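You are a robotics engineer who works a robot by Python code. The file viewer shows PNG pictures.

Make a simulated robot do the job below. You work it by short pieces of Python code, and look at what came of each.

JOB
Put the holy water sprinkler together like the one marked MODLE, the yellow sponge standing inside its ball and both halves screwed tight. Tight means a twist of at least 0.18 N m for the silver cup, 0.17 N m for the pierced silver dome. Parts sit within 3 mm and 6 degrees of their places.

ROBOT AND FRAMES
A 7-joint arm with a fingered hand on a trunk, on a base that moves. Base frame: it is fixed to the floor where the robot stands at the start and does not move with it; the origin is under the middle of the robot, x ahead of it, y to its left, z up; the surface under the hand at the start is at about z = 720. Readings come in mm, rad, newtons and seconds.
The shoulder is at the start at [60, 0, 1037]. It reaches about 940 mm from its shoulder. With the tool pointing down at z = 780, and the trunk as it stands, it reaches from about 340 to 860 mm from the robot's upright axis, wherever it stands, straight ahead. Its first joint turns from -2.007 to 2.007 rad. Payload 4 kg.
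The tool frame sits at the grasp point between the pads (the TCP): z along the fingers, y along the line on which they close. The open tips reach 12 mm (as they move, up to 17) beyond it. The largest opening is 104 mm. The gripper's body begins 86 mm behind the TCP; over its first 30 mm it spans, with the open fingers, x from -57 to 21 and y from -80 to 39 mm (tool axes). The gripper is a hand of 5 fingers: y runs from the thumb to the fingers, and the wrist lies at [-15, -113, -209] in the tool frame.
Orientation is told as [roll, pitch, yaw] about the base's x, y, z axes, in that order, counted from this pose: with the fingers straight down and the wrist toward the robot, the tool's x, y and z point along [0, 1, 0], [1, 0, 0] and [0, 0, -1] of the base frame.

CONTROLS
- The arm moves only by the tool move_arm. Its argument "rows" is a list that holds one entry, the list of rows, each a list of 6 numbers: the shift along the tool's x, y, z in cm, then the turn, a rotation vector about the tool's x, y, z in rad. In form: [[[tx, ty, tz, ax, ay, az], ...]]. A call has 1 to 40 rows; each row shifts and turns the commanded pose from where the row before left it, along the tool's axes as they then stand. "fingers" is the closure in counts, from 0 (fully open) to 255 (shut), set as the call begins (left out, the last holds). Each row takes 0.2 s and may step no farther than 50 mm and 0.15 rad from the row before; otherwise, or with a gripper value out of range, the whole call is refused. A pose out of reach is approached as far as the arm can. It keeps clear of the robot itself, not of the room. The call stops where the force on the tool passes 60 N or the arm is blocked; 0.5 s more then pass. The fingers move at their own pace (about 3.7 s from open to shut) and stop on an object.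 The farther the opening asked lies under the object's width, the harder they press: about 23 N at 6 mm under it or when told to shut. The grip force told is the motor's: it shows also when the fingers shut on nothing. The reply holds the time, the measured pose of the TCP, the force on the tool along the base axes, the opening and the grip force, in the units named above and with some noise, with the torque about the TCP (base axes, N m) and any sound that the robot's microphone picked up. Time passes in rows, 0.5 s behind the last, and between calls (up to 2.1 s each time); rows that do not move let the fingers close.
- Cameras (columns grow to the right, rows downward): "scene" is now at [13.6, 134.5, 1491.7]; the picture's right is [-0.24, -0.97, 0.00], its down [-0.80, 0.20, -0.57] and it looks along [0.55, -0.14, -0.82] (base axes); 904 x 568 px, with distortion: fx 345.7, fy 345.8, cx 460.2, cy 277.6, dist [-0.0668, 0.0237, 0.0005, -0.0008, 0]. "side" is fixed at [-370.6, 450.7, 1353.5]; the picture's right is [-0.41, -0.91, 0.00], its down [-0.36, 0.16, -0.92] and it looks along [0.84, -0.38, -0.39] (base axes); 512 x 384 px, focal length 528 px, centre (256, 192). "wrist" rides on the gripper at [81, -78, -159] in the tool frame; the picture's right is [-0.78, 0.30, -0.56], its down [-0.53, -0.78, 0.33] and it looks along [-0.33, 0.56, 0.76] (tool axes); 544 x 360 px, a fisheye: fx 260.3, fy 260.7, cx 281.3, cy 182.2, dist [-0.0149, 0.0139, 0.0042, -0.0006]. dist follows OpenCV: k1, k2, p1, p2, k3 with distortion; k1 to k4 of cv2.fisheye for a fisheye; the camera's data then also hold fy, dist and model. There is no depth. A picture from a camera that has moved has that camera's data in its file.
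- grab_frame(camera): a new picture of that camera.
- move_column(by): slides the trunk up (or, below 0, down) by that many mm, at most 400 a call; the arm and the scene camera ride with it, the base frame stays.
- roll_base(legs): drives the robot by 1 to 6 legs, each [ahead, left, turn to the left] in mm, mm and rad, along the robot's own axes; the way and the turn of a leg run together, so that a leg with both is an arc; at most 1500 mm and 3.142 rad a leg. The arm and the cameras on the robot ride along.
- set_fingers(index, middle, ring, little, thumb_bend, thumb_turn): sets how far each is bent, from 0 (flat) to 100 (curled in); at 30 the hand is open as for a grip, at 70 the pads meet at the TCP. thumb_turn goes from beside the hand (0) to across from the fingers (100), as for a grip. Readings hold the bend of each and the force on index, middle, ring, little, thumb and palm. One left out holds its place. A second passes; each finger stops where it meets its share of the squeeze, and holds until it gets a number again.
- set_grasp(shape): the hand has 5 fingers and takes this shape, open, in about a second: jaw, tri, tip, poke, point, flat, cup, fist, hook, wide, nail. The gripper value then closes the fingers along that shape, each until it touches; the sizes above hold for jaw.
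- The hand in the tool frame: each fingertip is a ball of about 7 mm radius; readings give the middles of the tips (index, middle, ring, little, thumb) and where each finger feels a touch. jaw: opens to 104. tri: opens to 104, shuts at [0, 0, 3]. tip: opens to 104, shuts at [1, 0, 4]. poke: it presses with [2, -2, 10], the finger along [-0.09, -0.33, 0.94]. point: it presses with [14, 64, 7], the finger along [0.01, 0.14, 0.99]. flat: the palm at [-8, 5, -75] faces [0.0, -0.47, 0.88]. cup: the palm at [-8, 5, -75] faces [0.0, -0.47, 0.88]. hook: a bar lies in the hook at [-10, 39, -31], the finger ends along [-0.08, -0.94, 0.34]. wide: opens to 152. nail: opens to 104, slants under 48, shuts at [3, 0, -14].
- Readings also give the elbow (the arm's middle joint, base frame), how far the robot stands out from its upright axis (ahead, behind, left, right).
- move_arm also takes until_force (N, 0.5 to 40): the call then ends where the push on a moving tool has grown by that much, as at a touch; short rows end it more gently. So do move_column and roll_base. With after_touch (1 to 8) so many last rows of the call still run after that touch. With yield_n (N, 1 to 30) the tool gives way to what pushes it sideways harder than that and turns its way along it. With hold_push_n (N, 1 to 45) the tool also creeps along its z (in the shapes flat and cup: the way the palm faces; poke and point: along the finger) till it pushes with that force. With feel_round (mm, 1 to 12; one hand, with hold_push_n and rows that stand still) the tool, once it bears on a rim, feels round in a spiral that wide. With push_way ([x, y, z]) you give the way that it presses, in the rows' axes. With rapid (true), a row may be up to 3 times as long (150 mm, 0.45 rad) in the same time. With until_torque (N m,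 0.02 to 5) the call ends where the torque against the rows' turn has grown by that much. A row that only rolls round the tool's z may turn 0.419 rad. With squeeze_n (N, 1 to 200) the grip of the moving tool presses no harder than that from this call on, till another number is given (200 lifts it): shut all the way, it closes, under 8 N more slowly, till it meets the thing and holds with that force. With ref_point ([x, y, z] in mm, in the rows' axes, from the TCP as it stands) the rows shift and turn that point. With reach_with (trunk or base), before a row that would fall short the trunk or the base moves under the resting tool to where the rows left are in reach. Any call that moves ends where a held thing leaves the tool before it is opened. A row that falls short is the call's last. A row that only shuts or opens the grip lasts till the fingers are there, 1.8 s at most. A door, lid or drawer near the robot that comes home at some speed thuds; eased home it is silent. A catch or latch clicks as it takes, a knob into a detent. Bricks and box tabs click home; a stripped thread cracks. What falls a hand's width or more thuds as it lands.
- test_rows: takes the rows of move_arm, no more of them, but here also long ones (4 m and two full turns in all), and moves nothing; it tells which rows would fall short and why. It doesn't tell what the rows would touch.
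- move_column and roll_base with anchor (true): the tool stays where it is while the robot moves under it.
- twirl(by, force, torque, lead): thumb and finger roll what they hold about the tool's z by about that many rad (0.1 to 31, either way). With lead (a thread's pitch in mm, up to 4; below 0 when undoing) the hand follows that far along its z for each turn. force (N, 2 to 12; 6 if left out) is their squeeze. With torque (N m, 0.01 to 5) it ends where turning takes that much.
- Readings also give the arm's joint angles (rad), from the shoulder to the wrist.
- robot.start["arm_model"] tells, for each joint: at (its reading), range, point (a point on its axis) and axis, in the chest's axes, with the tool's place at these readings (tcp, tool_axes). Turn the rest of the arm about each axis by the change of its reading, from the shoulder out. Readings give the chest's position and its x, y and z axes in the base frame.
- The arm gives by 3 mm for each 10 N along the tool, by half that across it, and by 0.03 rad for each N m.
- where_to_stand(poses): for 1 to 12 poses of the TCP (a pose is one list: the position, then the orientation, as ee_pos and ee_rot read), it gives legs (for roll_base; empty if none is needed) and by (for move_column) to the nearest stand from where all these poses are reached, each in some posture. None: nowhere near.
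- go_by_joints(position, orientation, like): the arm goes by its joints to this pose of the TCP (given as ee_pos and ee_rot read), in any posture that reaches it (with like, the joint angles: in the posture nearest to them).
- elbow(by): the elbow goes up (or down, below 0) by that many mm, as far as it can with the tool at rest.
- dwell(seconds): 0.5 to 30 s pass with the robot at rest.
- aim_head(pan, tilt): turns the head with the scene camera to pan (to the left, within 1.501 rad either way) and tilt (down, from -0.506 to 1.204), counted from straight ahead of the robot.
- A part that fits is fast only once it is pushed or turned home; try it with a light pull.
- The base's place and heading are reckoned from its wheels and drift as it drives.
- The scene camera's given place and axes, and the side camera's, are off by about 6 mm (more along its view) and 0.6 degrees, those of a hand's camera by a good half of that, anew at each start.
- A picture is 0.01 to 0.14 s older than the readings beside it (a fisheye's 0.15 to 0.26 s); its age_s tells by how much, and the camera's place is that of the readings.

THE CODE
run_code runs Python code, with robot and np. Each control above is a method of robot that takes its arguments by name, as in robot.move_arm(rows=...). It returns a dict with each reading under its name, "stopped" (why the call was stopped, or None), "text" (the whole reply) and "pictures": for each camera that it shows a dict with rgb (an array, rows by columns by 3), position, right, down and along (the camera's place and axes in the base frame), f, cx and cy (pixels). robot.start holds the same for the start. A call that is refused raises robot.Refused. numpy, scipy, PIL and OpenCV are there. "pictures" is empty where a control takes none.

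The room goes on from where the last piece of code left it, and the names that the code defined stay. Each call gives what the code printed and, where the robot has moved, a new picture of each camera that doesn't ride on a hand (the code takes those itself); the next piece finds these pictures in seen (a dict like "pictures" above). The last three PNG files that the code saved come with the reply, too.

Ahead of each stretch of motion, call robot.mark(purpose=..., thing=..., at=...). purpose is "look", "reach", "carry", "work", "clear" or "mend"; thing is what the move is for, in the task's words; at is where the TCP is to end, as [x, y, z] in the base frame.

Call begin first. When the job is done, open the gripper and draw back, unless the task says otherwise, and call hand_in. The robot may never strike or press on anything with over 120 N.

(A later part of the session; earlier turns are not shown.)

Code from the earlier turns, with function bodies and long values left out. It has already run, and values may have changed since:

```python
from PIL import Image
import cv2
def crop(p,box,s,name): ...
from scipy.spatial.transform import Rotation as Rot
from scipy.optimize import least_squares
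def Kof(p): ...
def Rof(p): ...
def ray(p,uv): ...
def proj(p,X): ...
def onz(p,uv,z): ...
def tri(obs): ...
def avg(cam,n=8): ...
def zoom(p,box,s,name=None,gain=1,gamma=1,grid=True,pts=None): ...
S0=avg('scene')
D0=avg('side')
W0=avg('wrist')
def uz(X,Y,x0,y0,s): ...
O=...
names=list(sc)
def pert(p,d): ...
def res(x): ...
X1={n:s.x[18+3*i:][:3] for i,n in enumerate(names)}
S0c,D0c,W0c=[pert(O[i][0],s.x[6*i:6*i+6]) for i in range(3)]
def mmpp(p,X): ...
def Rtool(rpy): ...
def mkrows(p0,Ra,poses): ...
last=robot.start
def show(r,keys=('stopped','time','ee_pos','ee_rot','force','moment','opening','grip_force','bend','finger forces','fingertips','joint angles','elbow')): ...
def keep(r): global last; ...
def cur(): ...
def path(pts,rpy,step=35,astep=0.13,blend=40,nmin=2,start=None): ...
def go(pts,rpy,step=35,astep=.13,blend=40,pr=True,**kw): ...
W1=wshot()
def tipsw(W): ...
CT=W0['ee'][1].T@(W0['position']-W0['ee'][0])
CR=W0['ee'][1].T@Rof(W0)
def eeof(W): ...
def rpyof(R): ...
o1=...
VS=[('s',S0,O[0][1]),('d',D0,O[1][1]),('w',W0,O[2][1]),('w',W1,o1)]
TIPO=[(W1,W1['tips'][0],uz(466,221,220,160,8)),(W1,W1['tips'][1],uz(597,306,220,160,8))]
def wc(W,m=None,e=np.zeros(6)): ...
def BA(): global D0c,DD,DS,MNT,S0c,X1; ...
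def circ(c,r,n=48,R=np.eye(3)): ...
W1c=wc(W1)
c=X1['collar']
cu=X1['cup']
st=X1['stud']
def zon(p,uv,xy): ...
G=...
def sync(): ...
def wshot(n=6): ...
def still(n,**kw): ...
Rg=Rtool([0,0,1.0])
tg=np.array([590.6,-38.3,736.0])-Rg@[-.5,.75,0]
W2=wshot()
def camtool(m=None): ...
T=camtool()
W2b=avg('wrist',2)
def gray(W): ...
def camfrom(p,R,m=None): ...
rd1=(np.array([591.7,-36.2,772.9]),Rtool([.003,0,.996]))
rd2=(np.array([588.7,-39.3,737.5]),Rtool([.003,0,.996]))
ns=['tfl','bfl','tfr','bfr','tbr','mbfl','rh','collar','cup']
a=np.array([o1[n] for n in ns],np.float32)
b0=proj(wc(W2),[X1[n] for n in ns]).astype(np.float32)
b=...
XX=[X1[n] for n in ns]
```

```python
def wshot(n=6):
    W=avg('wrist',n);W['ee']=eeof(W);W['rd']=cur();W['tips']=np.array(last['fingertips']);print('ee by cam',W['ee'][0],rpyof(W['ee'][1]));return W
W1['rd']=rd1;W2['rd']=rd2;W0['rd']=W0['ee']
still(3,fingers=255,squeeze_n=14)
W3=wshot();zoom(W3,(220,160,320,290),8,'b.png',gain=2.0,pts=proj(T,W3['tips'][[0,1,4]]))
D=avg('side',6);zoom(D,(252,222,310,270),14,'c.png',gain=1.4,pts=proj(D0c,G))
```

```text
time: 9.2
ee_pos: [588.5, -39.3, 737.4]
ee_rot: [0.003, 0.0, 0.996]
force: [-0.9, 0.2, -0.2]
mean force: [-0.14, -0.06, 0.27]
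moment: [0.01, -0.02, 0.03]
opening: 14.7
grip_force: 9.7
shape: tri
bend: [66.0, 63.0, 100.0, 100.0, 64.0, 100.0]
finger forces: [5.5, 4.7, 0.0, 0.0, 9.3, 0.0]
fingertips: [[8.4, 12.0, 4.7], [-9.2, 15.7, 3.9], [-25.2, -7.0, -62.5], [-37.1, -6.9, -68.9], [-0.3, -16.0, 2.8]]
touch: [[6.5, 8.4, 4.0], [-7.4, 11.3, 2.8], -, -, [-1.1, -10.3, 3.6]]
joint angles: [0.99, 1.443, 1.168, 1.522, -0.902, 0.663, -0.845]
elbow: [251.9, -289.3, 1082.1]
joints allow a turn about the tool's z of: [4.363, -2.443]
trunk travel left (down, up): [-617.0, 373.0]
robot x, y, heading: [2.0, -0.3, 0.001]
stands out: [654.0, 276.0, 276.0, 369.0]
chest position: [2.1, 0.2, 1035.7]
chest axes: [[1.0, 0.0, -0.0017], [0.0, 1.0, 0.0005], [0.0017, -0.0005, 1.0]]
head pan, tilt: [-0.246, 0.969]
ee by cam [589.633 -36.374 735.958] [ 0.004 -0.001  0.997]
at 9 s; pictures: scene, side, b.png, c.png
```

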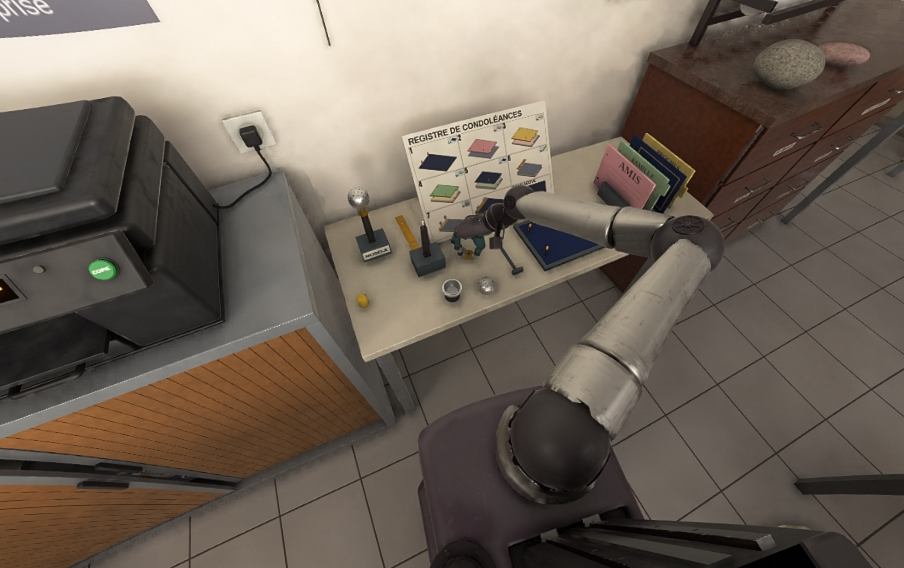

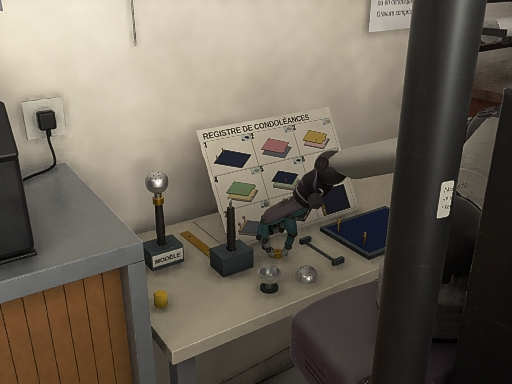

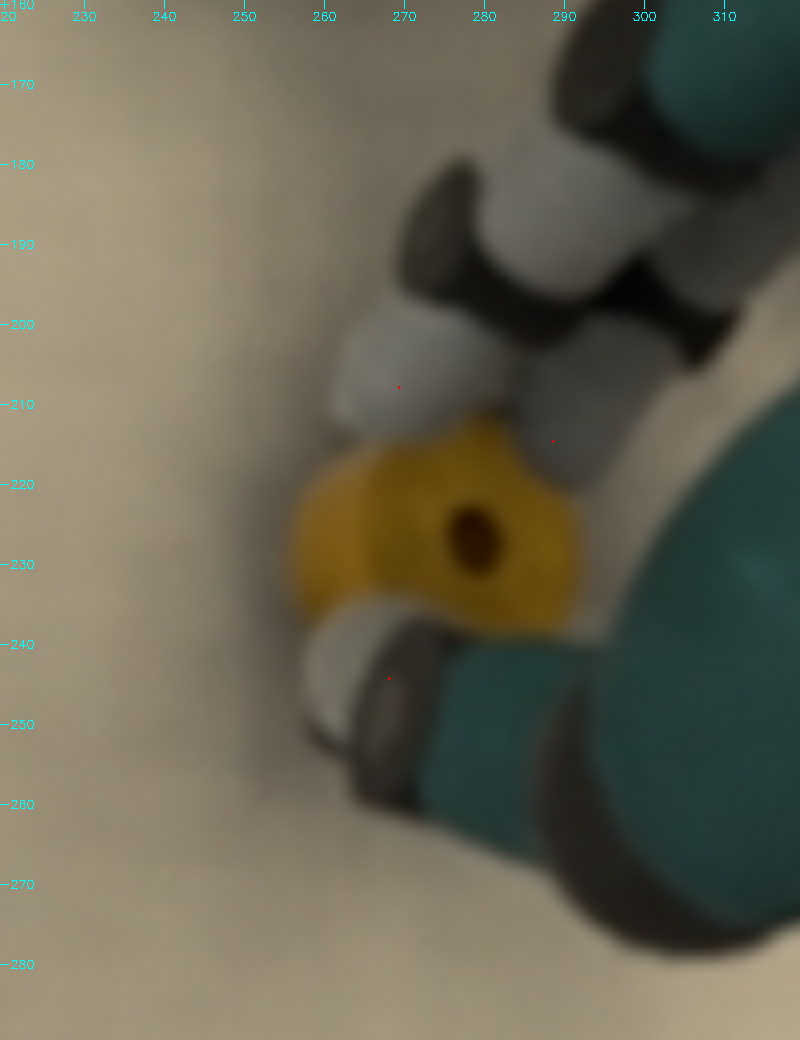

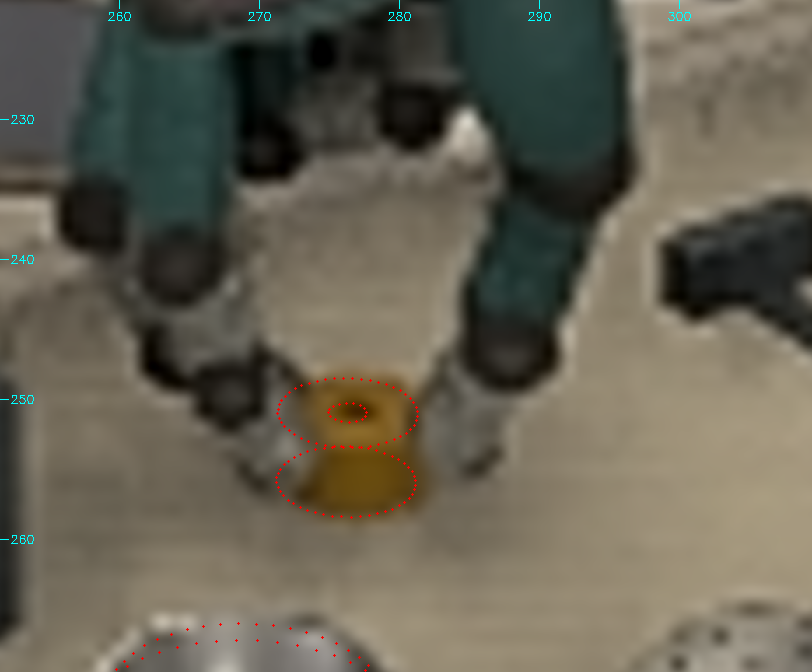

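```python
def tipcircle(t):
    t=np.array(t)[[0,1,4]];A=2*(t[1:,:2]-t[0,:2]);b=(t[1:,:2]**2).sum(1)-(t[0,:2]**2).sum();c=np.linalg.solve(A,b);return c,np.linalg.norm(t[0,:2]-c)
print(tipcircle(last['fingertips']),[onz(T,uz(474,541,220,160,8),z) for z in (-1,0,1)])
h=onz(T,uz(474,541,220,160,8),0)
tg=np.array([591.8,75.0,932])-Rg@h
robot.mark(purpose='carry',thing='brass collar',at=[round(tg[0],1),round(tg[1],1),884.5])
p,_=cur()
go([[p[0],p[1],945],[tg[0],tg[1]-8,945],tg],[0,0,1.0],blend=55,step=32)
W4=wshot();print(tipcircle(last['fingertips']))
zoom(W4,(0,0,544,360),2.5,'a.png',gain=1.8,pts=proj(wc(W4),[X1[n] for n in names]))
zoom(W4,(220,190,310,270),12,'b.png',gain=2.0,pts=proj(wc(W4),G))
D4=avg('side',6);S4=avg('scene',6)
a=zoom(D4,(210,165,250,215),15,gain=1.4,pts=proj(D0c,G));b=zoom(S4,(402,190,442,240),15,gain=1.4,pts=proj(pert(S4,DS),G))
Image.fromarray(np.hstack([a,b])).save('c.png')
```

```text
(array([-3.255,  0.27 ]), np.float64(16.535912316804215)) [array([-2.009, -1.076, -1.   ]), array([-2.517, -0.571,  0.   ]), array([-3.025, -0.067,  1.   ])]
time: 12.0
ee_pos: [589.6, 78.7, 930.6]
ee_rot: [0.0, 0.0, 1.003]
force: [0.0, 0.1, -0.6]
moment: [-0.02, 0.01, -0.02]
opening: 14.2
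grip_force: 9.7
shape: tri
bend: [66.0, 63.0, 100.0, 100.0, 64.0, 100.0]
finger forces: [5.8, 4.4, 0.0, 0.0, 9.0, 0.1]
fingertips: [[8.4, 12.0, 4.7], [-8.7, 15.8, 3.6], [-25.9, -4.0, -66.2], [-36.5, -6.1, -71.4], [-0.3, -16.0, 2.8]]
touch: [[5.6, 7.5, 3.5], [-8.3, 10.8, 4.1], -, -, [-0.8, -11.7, 3.8]]
joint angles: [0.848, 1.068, 1.368, 1.588, -0.756, 0.794, -0.517]
elbow: [263.2, -231.0, 1205.6]
joints allow a turn about the tool's z of: [3.84, -1.92]
trunk travel left (down, up): [-617.0, 373.0]
robot x, y, heading: [2.0, -0.3, 0.001]
stands out: [654.0, 276.0, 276.0, 315.0]
chest position: [2.2, 0.7, 1036.4]
chest axes: [[1.0, 0.0, -0.0017], [0.0, 1.0, 0.0], [0.0017, 0.0, 1.0]]
head pan, tilt: [-0.246, 0.969]
ee by cam [589.938  79.952 930.078] [0.    0.001 1.006]
(array([-3.184,  0.248]), np.float64(16.501609358050427))
at 12 s; pictures: scene, side, a.png, b.png, c.png
```

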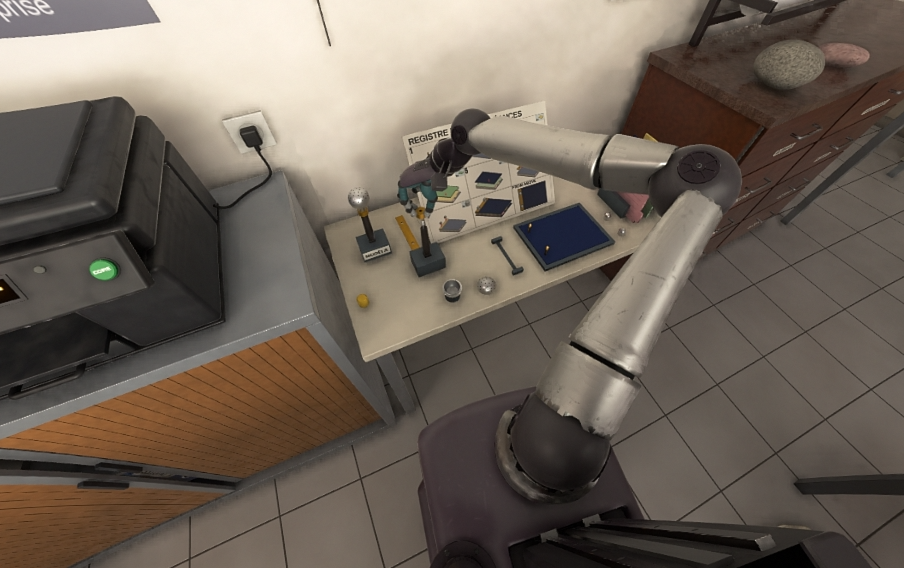

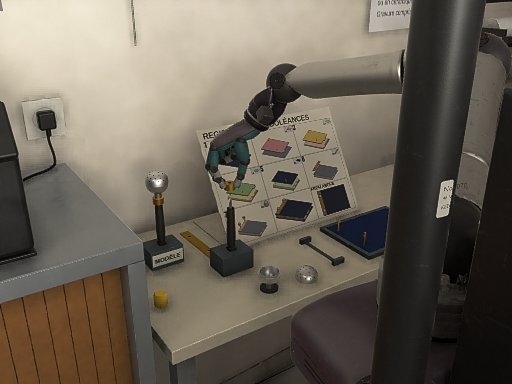

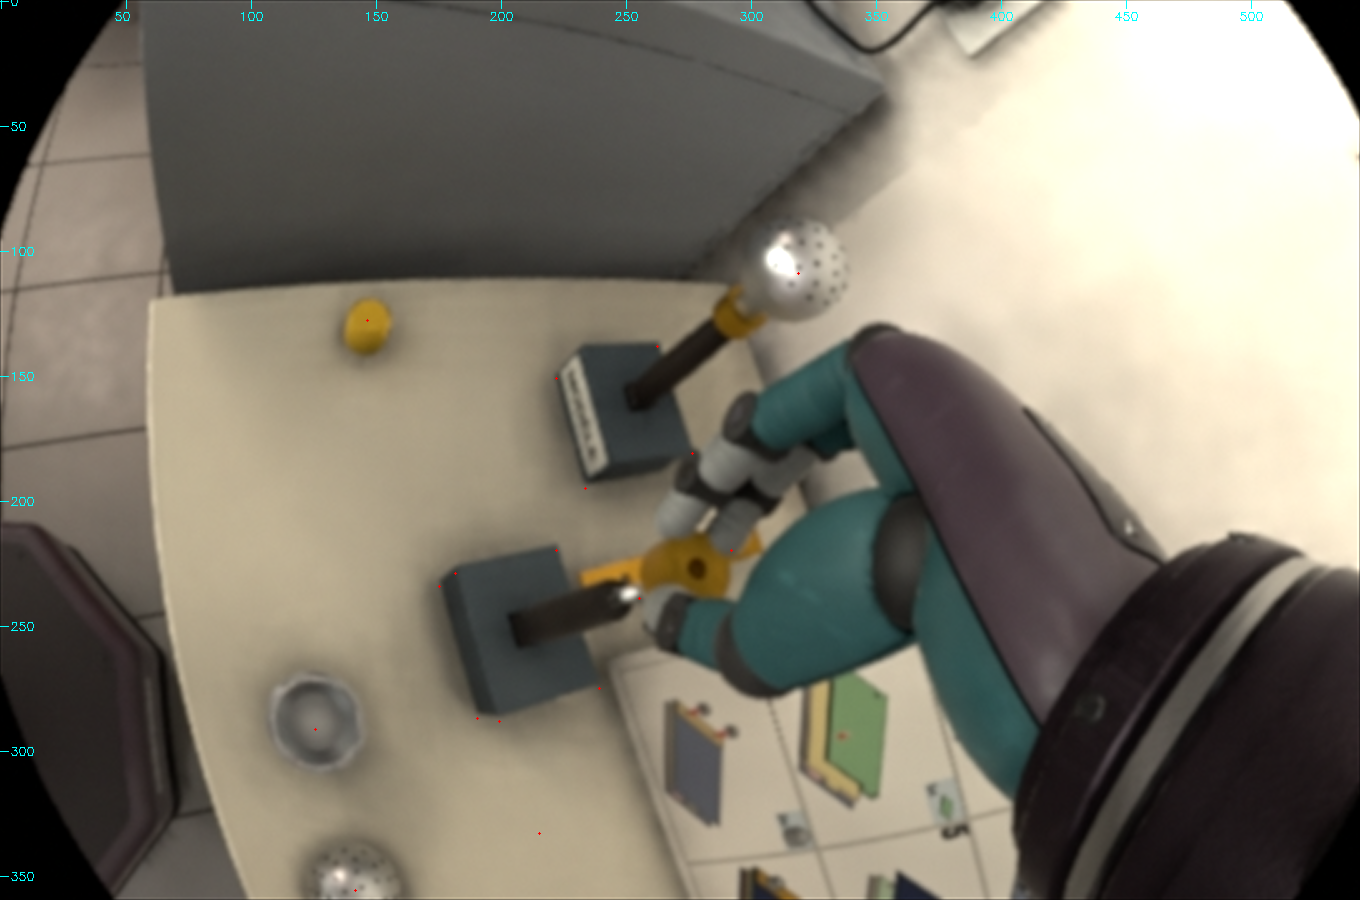

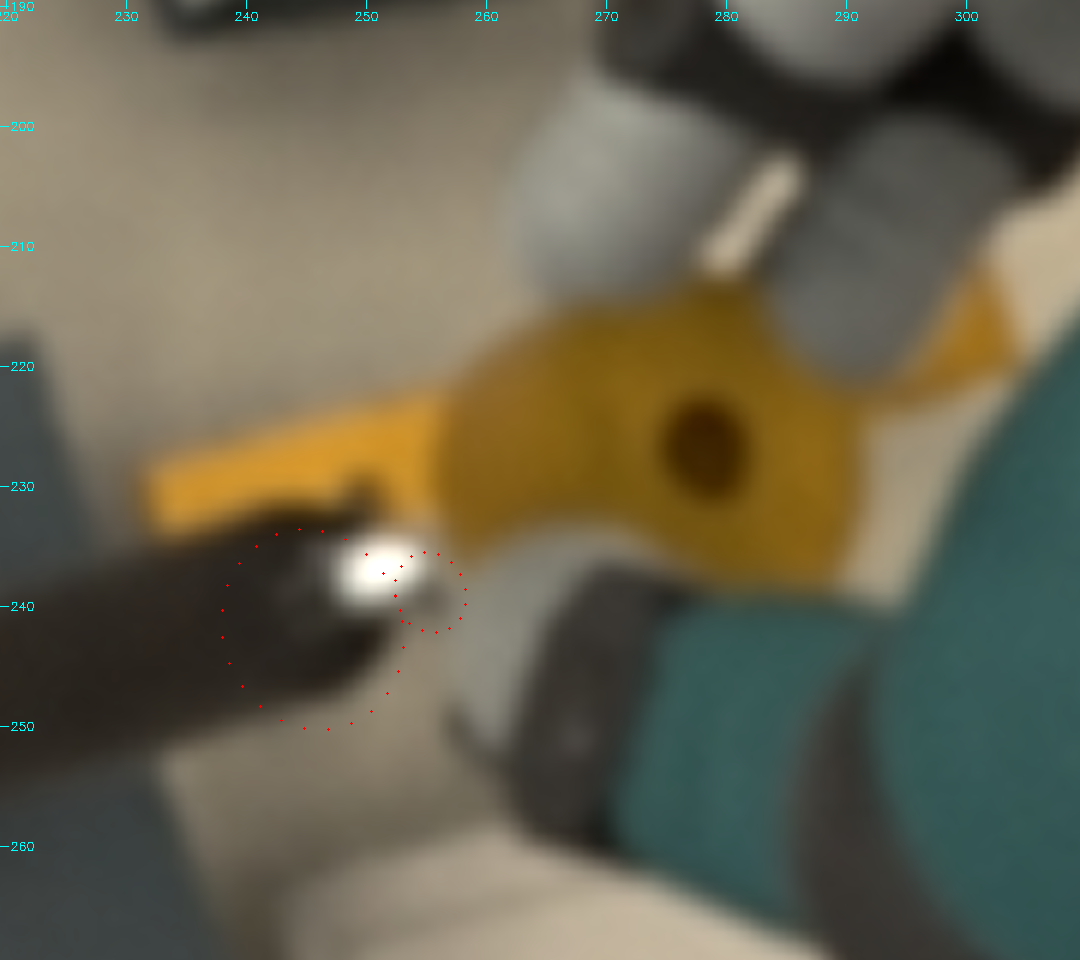

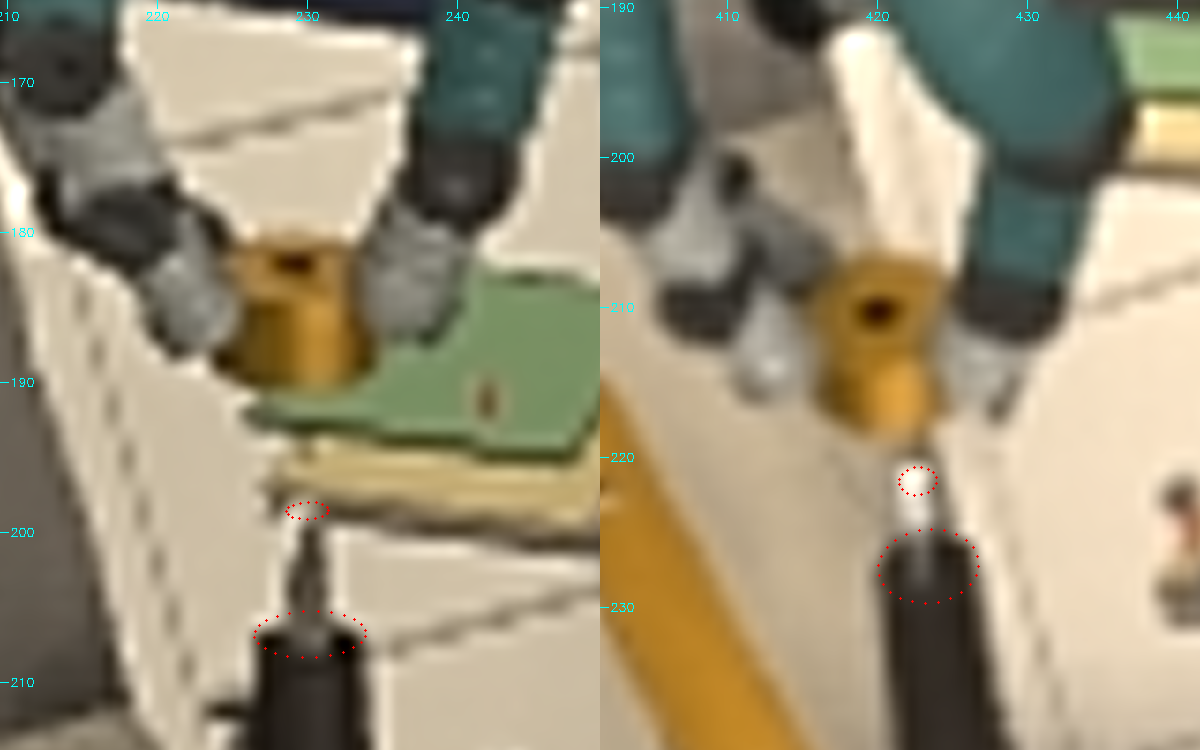

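```python
W4=wshot(8)
zoom(W4,(165,125,290,295),7,'a.png',gain=2.0,gamma=.8)
zoom(W4,(225,205,300,260),16,'b.png',gain=2.0,gamma=.7)
D4=avg('side',8);S4=avg('scene',8)
a=zoom(D4,(210,165,250,215),15,gain=1.4);b=zoom(S4,(402,190,442,240),15,gain=1.1)
Image.fromarray(np.hstack([a,b])).save('c.png')
print(S4['position'],S4['along'],S4['right'])
```

```text
ee by cam [589.938  79.952 930.078] [0.    0.001 1.006]
[  15.3  134.6 1491.6] [ 0.549 -0.138 -0.825] [-0.243 -0.97   0.   ]
at 12 s; pictures: a.png, b.png, c.png
```

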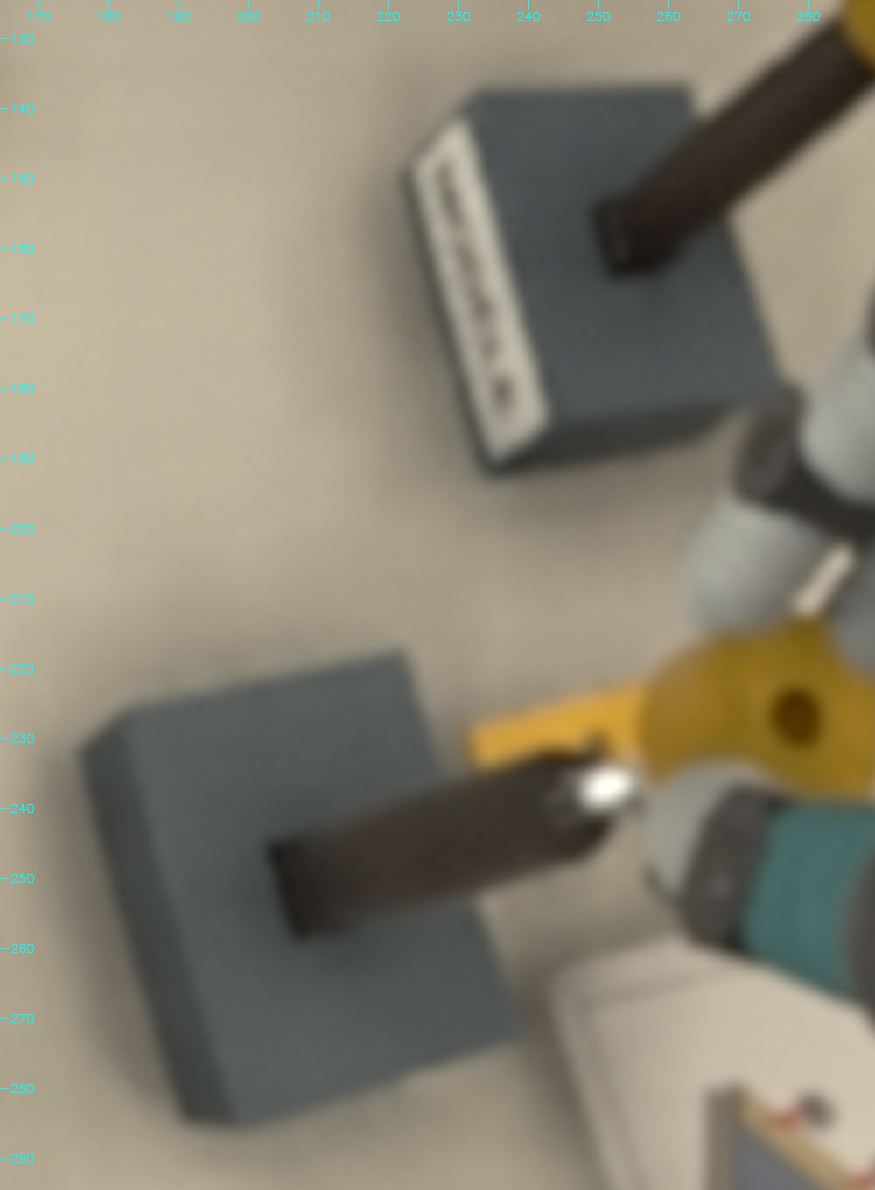

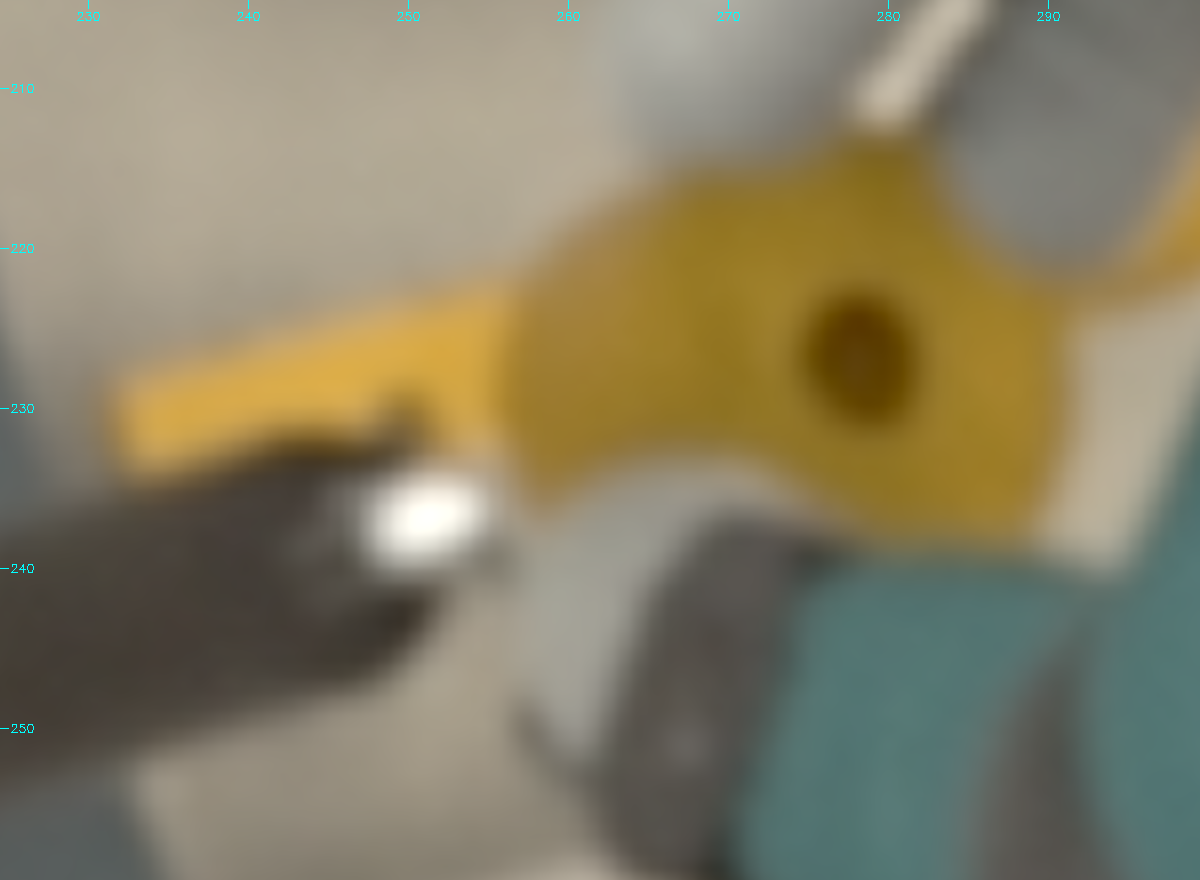

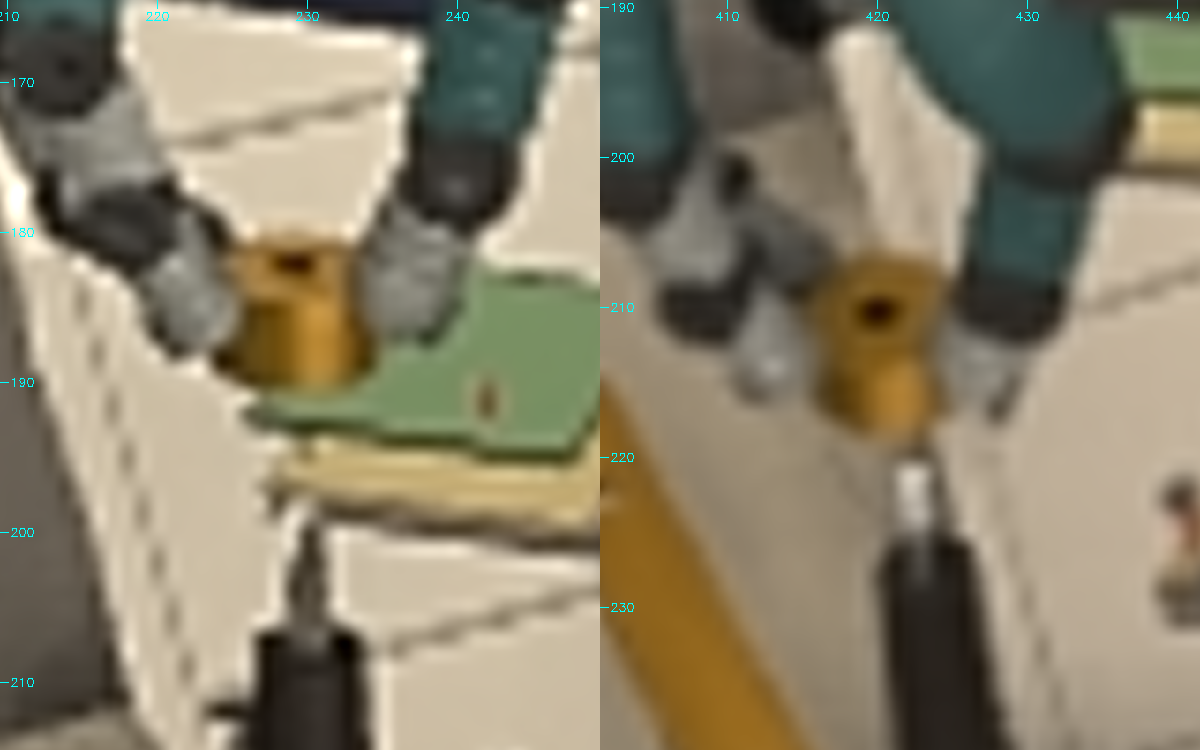

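```python
o4={k:uz(*v,165,125,7) for k,v in dict(tfl=(128,708),bfl=(76,752),tfr=(245,1131),bfr=(182,1122),tbr=(526,1038),tbl=(405,648),mtbr=(785,385),mtbl=(690,83),mbfl=(400,172),mbfr=(483,479)).items()}
o4['held']=uz(861,361,225,205,16);o4['ht']=np.array([245.2,239.4]);o4['ball']=uz(796,268,0,0,2.5);o4['sponge']=uz(369,318,0,0,2.5);o4['cup']=uz(317,723,0,0,2.5)
o1['ht']=uz(829,163,190,0,6)
O[1][1]['ht']=np.array([230.2,207.3]);O[1][1]['held']=uz(293,263,210,165,15)
O[0][1]['held']=uz(878-600,312,402,190,15)+[.1,-.1]
VS.append(('w',W4,o4))
X1['held']=np.array([592,77,930.]);X1['ht']=np.array([592,75,870.7])
TIPO+= [(W4,W4['tips'][0],uz(598,215,220,190,12)),(W4,W4['tips'][1],uz(850,300,220,190,12))]
def BA(pr=True):
    global MNT,X1,S0c,D0c,DS,DD,T
    nm=[n for n in X1 if n!='dome']; nv=len(VS); o=18+6*nv
    def res(x,pr=False):
        r=list(x[:3]/4)+list(x[3:6]/.006)+list(x[6:9]/4)+list(x[9:12]/.006)+list(x[12:15]/2.2)+list(x[15:18]/.004)
        X={n:x[o+3*i:][:3] for i,n in enumerate(nm)}
        for i,(t,p,ob) in enumerate(VS):
            e=x[18+6*i:][:6]; r+=list(e[:3]/.8)+list(e[3:]/.002)
            if t=='w':
                p['fit']=((p['rd'][0]+p['ee'][0])/2+e[:3],Rot.from_rotvec(e[3:]).as_matrix()@Rot.from_matrix([p['rd'][1],p['ee'][1]]).mean().as_matrix())
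            q=pert(p,x[:6]) if t=='s' else pert(p,x[6:12]) if t=='d' else camfrom(*p['fit'],x[12:18])
            ns=[n for n in ob if n in X]
            d=proj(q,[X[n] for n in ns]).reshape(-1,2)-np.array([ob[n] for n in ns]); r+=list(d.ravel()/(.5 if t=='w' else .3))
            if pr:
                print(t,dict(zip(ns,d.round(1).tolist())))
                if t=='w': print('  fit',p['fit'][0],rpyof(p['fit'][1]),'rd',p['rd'][0],'cam',p['ee'][0])
        for W,t,uv in TIPO:
            d=proj(camtool(x[12:18]),t)-uv; r+=list(d/.7)
            if pr: print('tip',d)
        zs=[X[n][2] for n in ['bfl','bfr','mbfl','mbfr']]; r+=list((zs-np.mean(zs))/.3)
        zs=[X[n][2] for n in ['tfl','tfr','tbl','tbr','mtbr']]; r+=list((zs-np.mean(zs))/.3)
        r+=list((X['tfl']-X['bfl'])[:2]/.3)+list((X['tfr']-X['bfr'])[:2]/.3)+list((X['ht']-X['stud'])[:2]/.15)
        return np.array(r)
    s=least_squares(res,np.r_[np.zeros(o),np.concatenate([X1[n] for n in nm])],loss='soft_l1',f_scale=2,x_scale='jac')
    res(s.x,pr);DS,DD,MNT=s.x[:6],s.x[6:12],s.x[12:18];print(s.cost,DS,DD,MNT)
    S0c,D0c=pert(S0,DS),pert(D0,DD);T=camtool()
    for i,n in enumerate(nm): X1[n]=s.x[o+3*i:][:3];print(n,X1[n])
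BA()
print('held in tool',W4['fit'][1].T@(X1['held']-W4['fit'][0]),'offset',X1['stud']-X1['held'])
```

```text
s {'stud': [-0.1, 0.4], 'collar': [0.1, -0.0], 'cup': [0.0, -0.1], 'tfl': [-0.6, -0.2], 'bfl': [0.1, 0.0], 'tfr': [-0.2, -0.2], 'bfr': [0.1, 0.3], 'tbl': [-0.1, 0.2], 'tbr': [0.0, -0.0], 'mtbl': [-0.1, -0.0], 'mtbr': [-0.0, -0.2], 'mbfl': [0.3, -0.0], 'mbfr': [-0.1, 0.2], 'rh': [0.1, -0.0], 'sponge': [-0.1, -0.3], 'ball': [0.0, 0.3], 'held': [0.3, -0.2]}
d {'stud': [0.0, -0.3], 'collar': [-0.0, 0.0], 'cup': [-0.0, 0.1], 'tfl': [-0.1, 0.1], 'bfl': [-0.2, -0.0], 'tfr': [0.1, 0.0], 'bfr': [0.0, 0.2], 'tbl': [-0.0, -0.1], 'tbr': [0.1, -0.3], 'mtbr': [0.2, -0.0], 'mbfl': [-0.1, 0.1], 'mbfr': [0.1, -0.1], 'rh': [-0.1, 0.0], 'sponge': [0.3, 0.3], 'ball': [-0.0, -0.1], 'ht': [-0.1, -0.1], 'held': [0.1, 0.2]}
w {'stud': [-0.0, -0.2], 'collar': [0.2, -0.3], 'cup': [0.0, 0.0], 'tfl': [-0.0, -0.6], 'bfl': [0.3, 0.1], 'tfr': [-1.0, 0.4], 'bfr': [-0.0, 0.1], 'tbl': [-0.1, -0.2], 'tbr': [0.2, 0.8], 'mtbl': [0.1, -0.2], 'mtbr': [-0.1, -0.4], 'mbfl': [-0.2, 0.5], 'mbfr': [-0.1, -0.1], 'rh': [0.3, 0.2], 'sponge': [0.1, -0.1]}
  fit [ 451.711 -103.538 1010.657] [ 0.001 -0.     0.001] rd [ 451.7 -103.8 1010.4] cam [ 451.7 -103.8 1010.4]
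w {'stud': [-0.1, 0.1], 'tfl': [-0.3, 0.7], 'bfl': [0.0, -0.4], 'tfr': [0.5, 0.2], 'bfr': [-0.0, 0.1], 'tbr': [0.2, -0.4], 'mtbr': [-0.3, 0.2], 'mbfl': [0.2, -0.8], 'rh': [-0.1, -0.2], 'collar': [-0.2, -0.0], 'cup': [0.2, -0.0], 'ht': [-0.1, 0.1]}
  fit [592.489 -35.073 772.474] [0.002 0.    0.998] rd [591.7 -36.2 772.9] cam [592.48  -35.356 772.48 ]
w {'tfl': [-0.6, 0.8], 'bfl': [0.1, 0.1], 'tfr': [-0.1, -0.2], 'bfr': [0.3, 0.1], 'tbr': [-0.2, -0.1], 'tbl': [0.1, 0.4], 'mtbr': [-0.2, -0.2], 'mtbl': [-0.3, 0.1], 'mbfl': [0.4, 0.1], 'mbfr': [0.2, 0.1], 'held': [-0.0, -0.4], 'ht': [0.1, 0.2], 'ball': [0.2, 0.1], 'sponge': [-0.0, -0.5], 'cup': [-0.3, 0.1]}
  fit [589.436  78.244 930.557] [-0.     0.002  1.004] rd [589.6  78.7 930.6] cam [589.938  79.952 930.078]
tip [ 0.524 -0.082]
tip [0.289 0.127]
tip [0.477 0.46 ]
tip [-1.579 -0.348]
37.44370837670692 [ 3.849 -1.051 -4.841  0.001 -0.    -0.01 ] [-6.981  0.868 -2.347  0.     0.003  0.004] [-2.654 -2.14  -2.484  0.003  0.001  0.002]
stud [591.957  75.728 891.249]
collar [590.624 -37.807 736.153]
cup [477.646  35.739 763.655]
tfl [556.567 108.575 768.386]
bfl [556.523 108.529 723.295]
tfr [569.649  31.675 768.178]
bfr [569.727  31.754 723.49 ]
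tbl [614.19  118.92  768.184]
tbr [627.947  41.815 768.04 ]
mtbl [702.564 255.166 766.807]
mtbr [714.798 178.032 768.176]
mbfl [644.828 245.815 723.312]
mbfr [657.754 168.063 723.351]
rh [764.505 121.514 726.447]
sponge [512.083 260.024 748.922]
ball [680.709 212.227 920.597]
held [591.48   77.028 929.196]
ht [591.947  75.741 870.447]
held in tool [-2.377  0.075  1.361] offset [  0.477  -1.3   -37.948]
at 12 s; pictures: none, as the robot has not moved
```

```python
def rel(ds,drpy=None,**kw):
    p,R=cur();ds=np.array(ds,float).reshape(-1,3)
    Q=R if drpy is None else Rot.from_rotvec(drpy).as_matrix()@R
    return go([p+d for d in ds],Q,**kw)
def show(r):
    for l in r['text'].split('\n'):
        if not l.startswith(('chest','head','stands','trunk','robot x','elbow')): print(l)
rel([[.4,-1.3,-10],[.4,-1.3,-22]],step=7,blend=4)
def views(wb=(225,205,300,260),ws=16,db=(210,175,250,225),sb=(402,195,442,245),s=15,n=8):
    W=wshot(n);D=avg('side',n);S=avg('scene',n)
    zoom(W,wb,ws,'b.png',gain=1.9,gamma=.75)
    a=zoom(D,db,s,gain=1.4);b=zoom(S,sb,s,gain=1.1)
    Image.fromarray(np.hstack([a,b])).save('c.png');return W,D,S
W5,D5,S5=views()
```

```text
time: 13.8
ee_pos: [591.9, 76.4, 907.6]
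ee_rot: [0.0, 0.0, 1.003]
force: [0.0, 0.5, 0.0]
moment: [-0.01, 0.01, -0.03]
opening: 13.8
grip_force: 9.5
shape: tri
bend: [66.0, 63.0, 100.0, 100.0, 64.0, 100.0]
finger forces: [5.7, 4.6, 0.0, 0.1, 9.2, 0.0]
fingertips: [[8.4, 12.0, 4.7], [-8.7, 15.8, 3.6], [-25.9, -4.0, -66.2], [-36.5, -6.1, -71.4], [-0.3, -16.0, 2.8]]
touch: [[5.6, 7.7, 3.9], [-7.7, 10.8, 3.8], -, -, [-0.9, -11.4, 3.1]]
joint angles: [0.84, 1.096, 1.33, 1.597, -0.775, 0.754, -0.527]
joints allow a turn about the tool's z of: [3.84, -2.269]
ee by cam [592.135  77.634 907.158] [ 0.    -0.001  1.005]
at 14 s; pictures: scene, side, b.png, c.png
```

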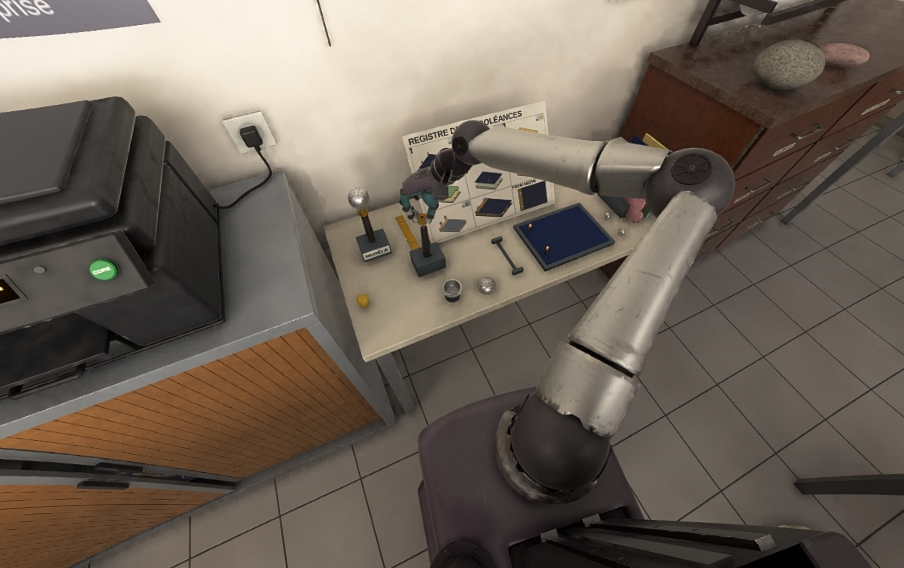

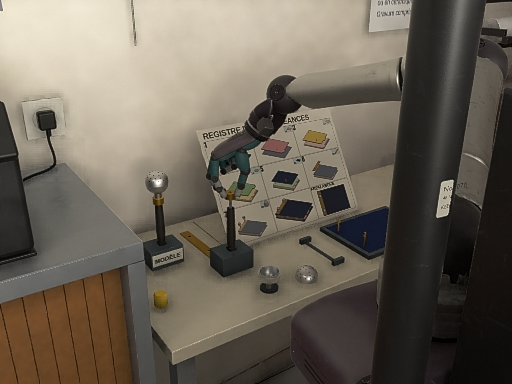

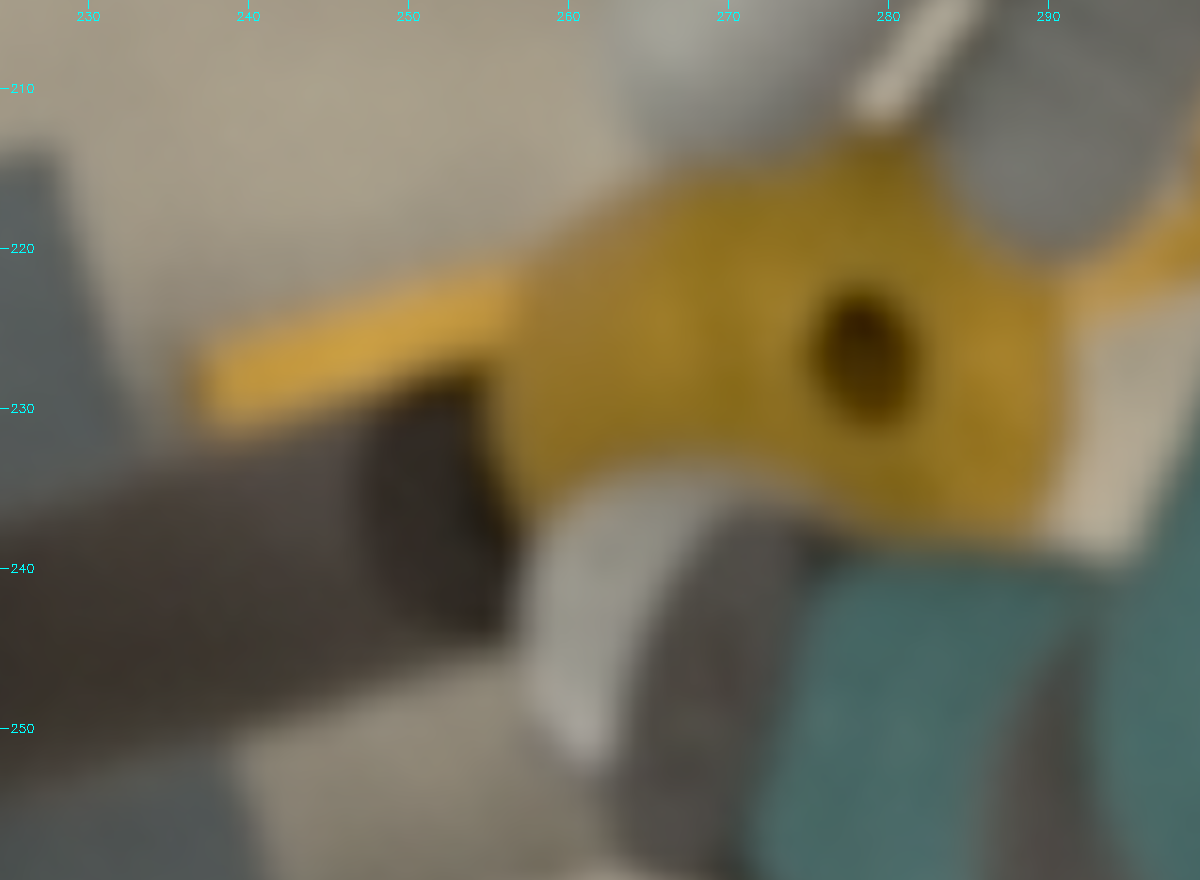

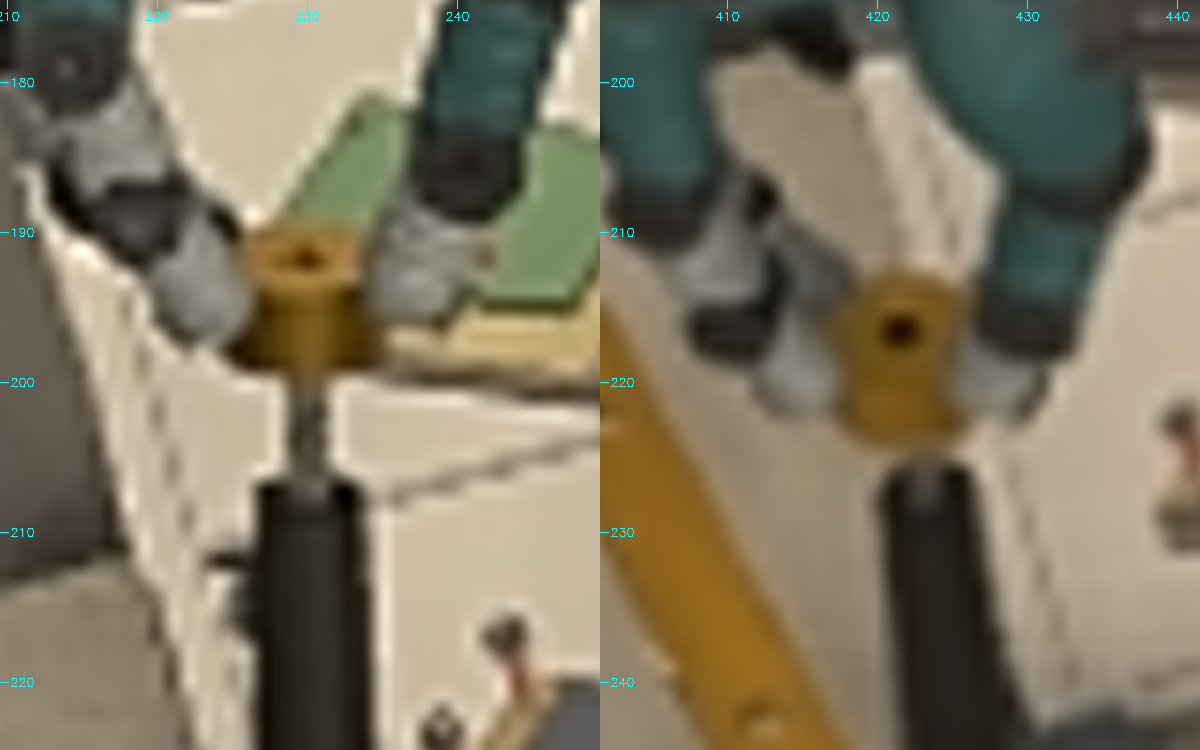

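```python
p,R=cur()
ht=onz(T,(254.7,236.2),37.1);hl=onz(T,uz(864,358,225,205,16),1.3);print(ht,hl,R@(ht-hl))
Xh,r=tri([(D0c,uz(305,258,210,175,15)),(S0c,uz(300,330,402,195,15)+[.1,-.1])]);print(Xh,r)
Xh0,r=tri([(D0c,O[1][1]['held']),(S0c,O[0][1]['held'])]);print(Xh0,r)
print(tri([(D0c,O[1][1]['stud']),(S0c,O[0][1]['stud'])]))
print(onz(S0c,uz(300,330,402,195,15)+[.1,-.1],906.2),onz(S0c,O[0][1]['held'],929.2))
zoom(W5,(225,205,300,260),16,'b.png',gain=1.9,gamma=.75,pts=proj(T,np.vstack([circ(ht,7.7),circ(hl,12),circ(hl+[0,0,13],12),circ(hl,3.3)])))
```

```text
[-1.72  -2.012 37.1  ] [-2.557 -0.019  1.3  ] [ -1.777  -1.231 -35.8  ]
[592.686  75.825 906.868] [array([-0.2  , -0.093]), array([0.181, 0.098])]
[589.627  77.977 930.512] [array([-0.02, -0.01]), array([0.019, 0.01 ])]
(array([594.877,  74.922, 889.342]), [array([-0.129, -0.059]), array([0.115, 0.062])])
[593.768  76.105 906.2  ] [591.02   77.881 929.2  ]
at 14 s; pictures: b.png
```

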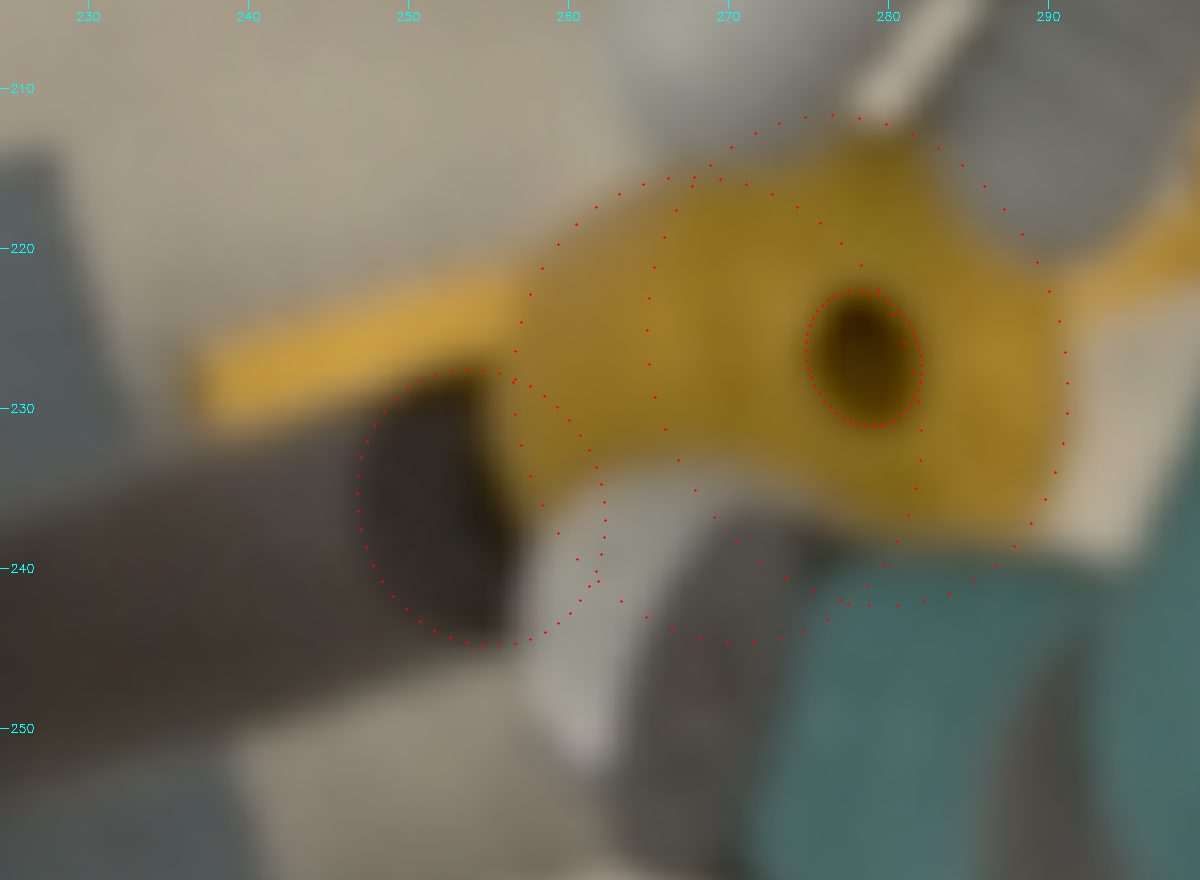

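```python
def brows(ds):
    p,R=cur();return [[float(v) for v in np.r_[R.T@np.array(d[:3])/10,R.T@np.array(d[3:]) if len(d)>3 else np.zeros(3)]] for d in ds]
def mv(ds,**kw):
    r=keep(robot.move_arm(rows=[brows(ds)],**kw));show(r);return r
mv([[-1,-.6,-.5]]+[[0,0,-1.2]]*4+[[0,0,-2.2]]*9,until_force=2.5)
W6,D6,S6=views()
```

```text
time: 17.1
ee_pos: [590.2, 77.0, 883.9]
ee_rot: [0.0, 0.0, 1.003]
force: [-0.5, 0.4, 0.4]
moment: [0.03, 0.02, -0.01]
opening: 15.4
grip_force: 11.0
shape: tri
bend: [66.0, 64.0, 100.0, 100.0, 63.0, 100.0]
finger forces: [5.6, 5.0, 0.0, 0.0, 10.1, 0.0]
fingertips: [[8.4, 12.0, 4.7], [-9.9, 16.4, 3.0], [-25.9, -4.0, -66.2], [-36.5, -6.1, -71.4], [0.8, -16.3, 3.3]]
touch: [[5.7, 8.2, 4.3], [-9.5, 10.8, 3.4], -, -, [-1.3, -11.5, 3.1]]
joint angles: [0.827, 1.122, 1.288, 1.613, -0.796, 0.705, -0.531]
joints allow a turn about the tool's z of: [4.014, -2.443]
ee by cam [590.958  78.451 882.906] [ 0.001 -0.001  1.005]
at 17 s; pictures: scene, side, b.png, c.png
```

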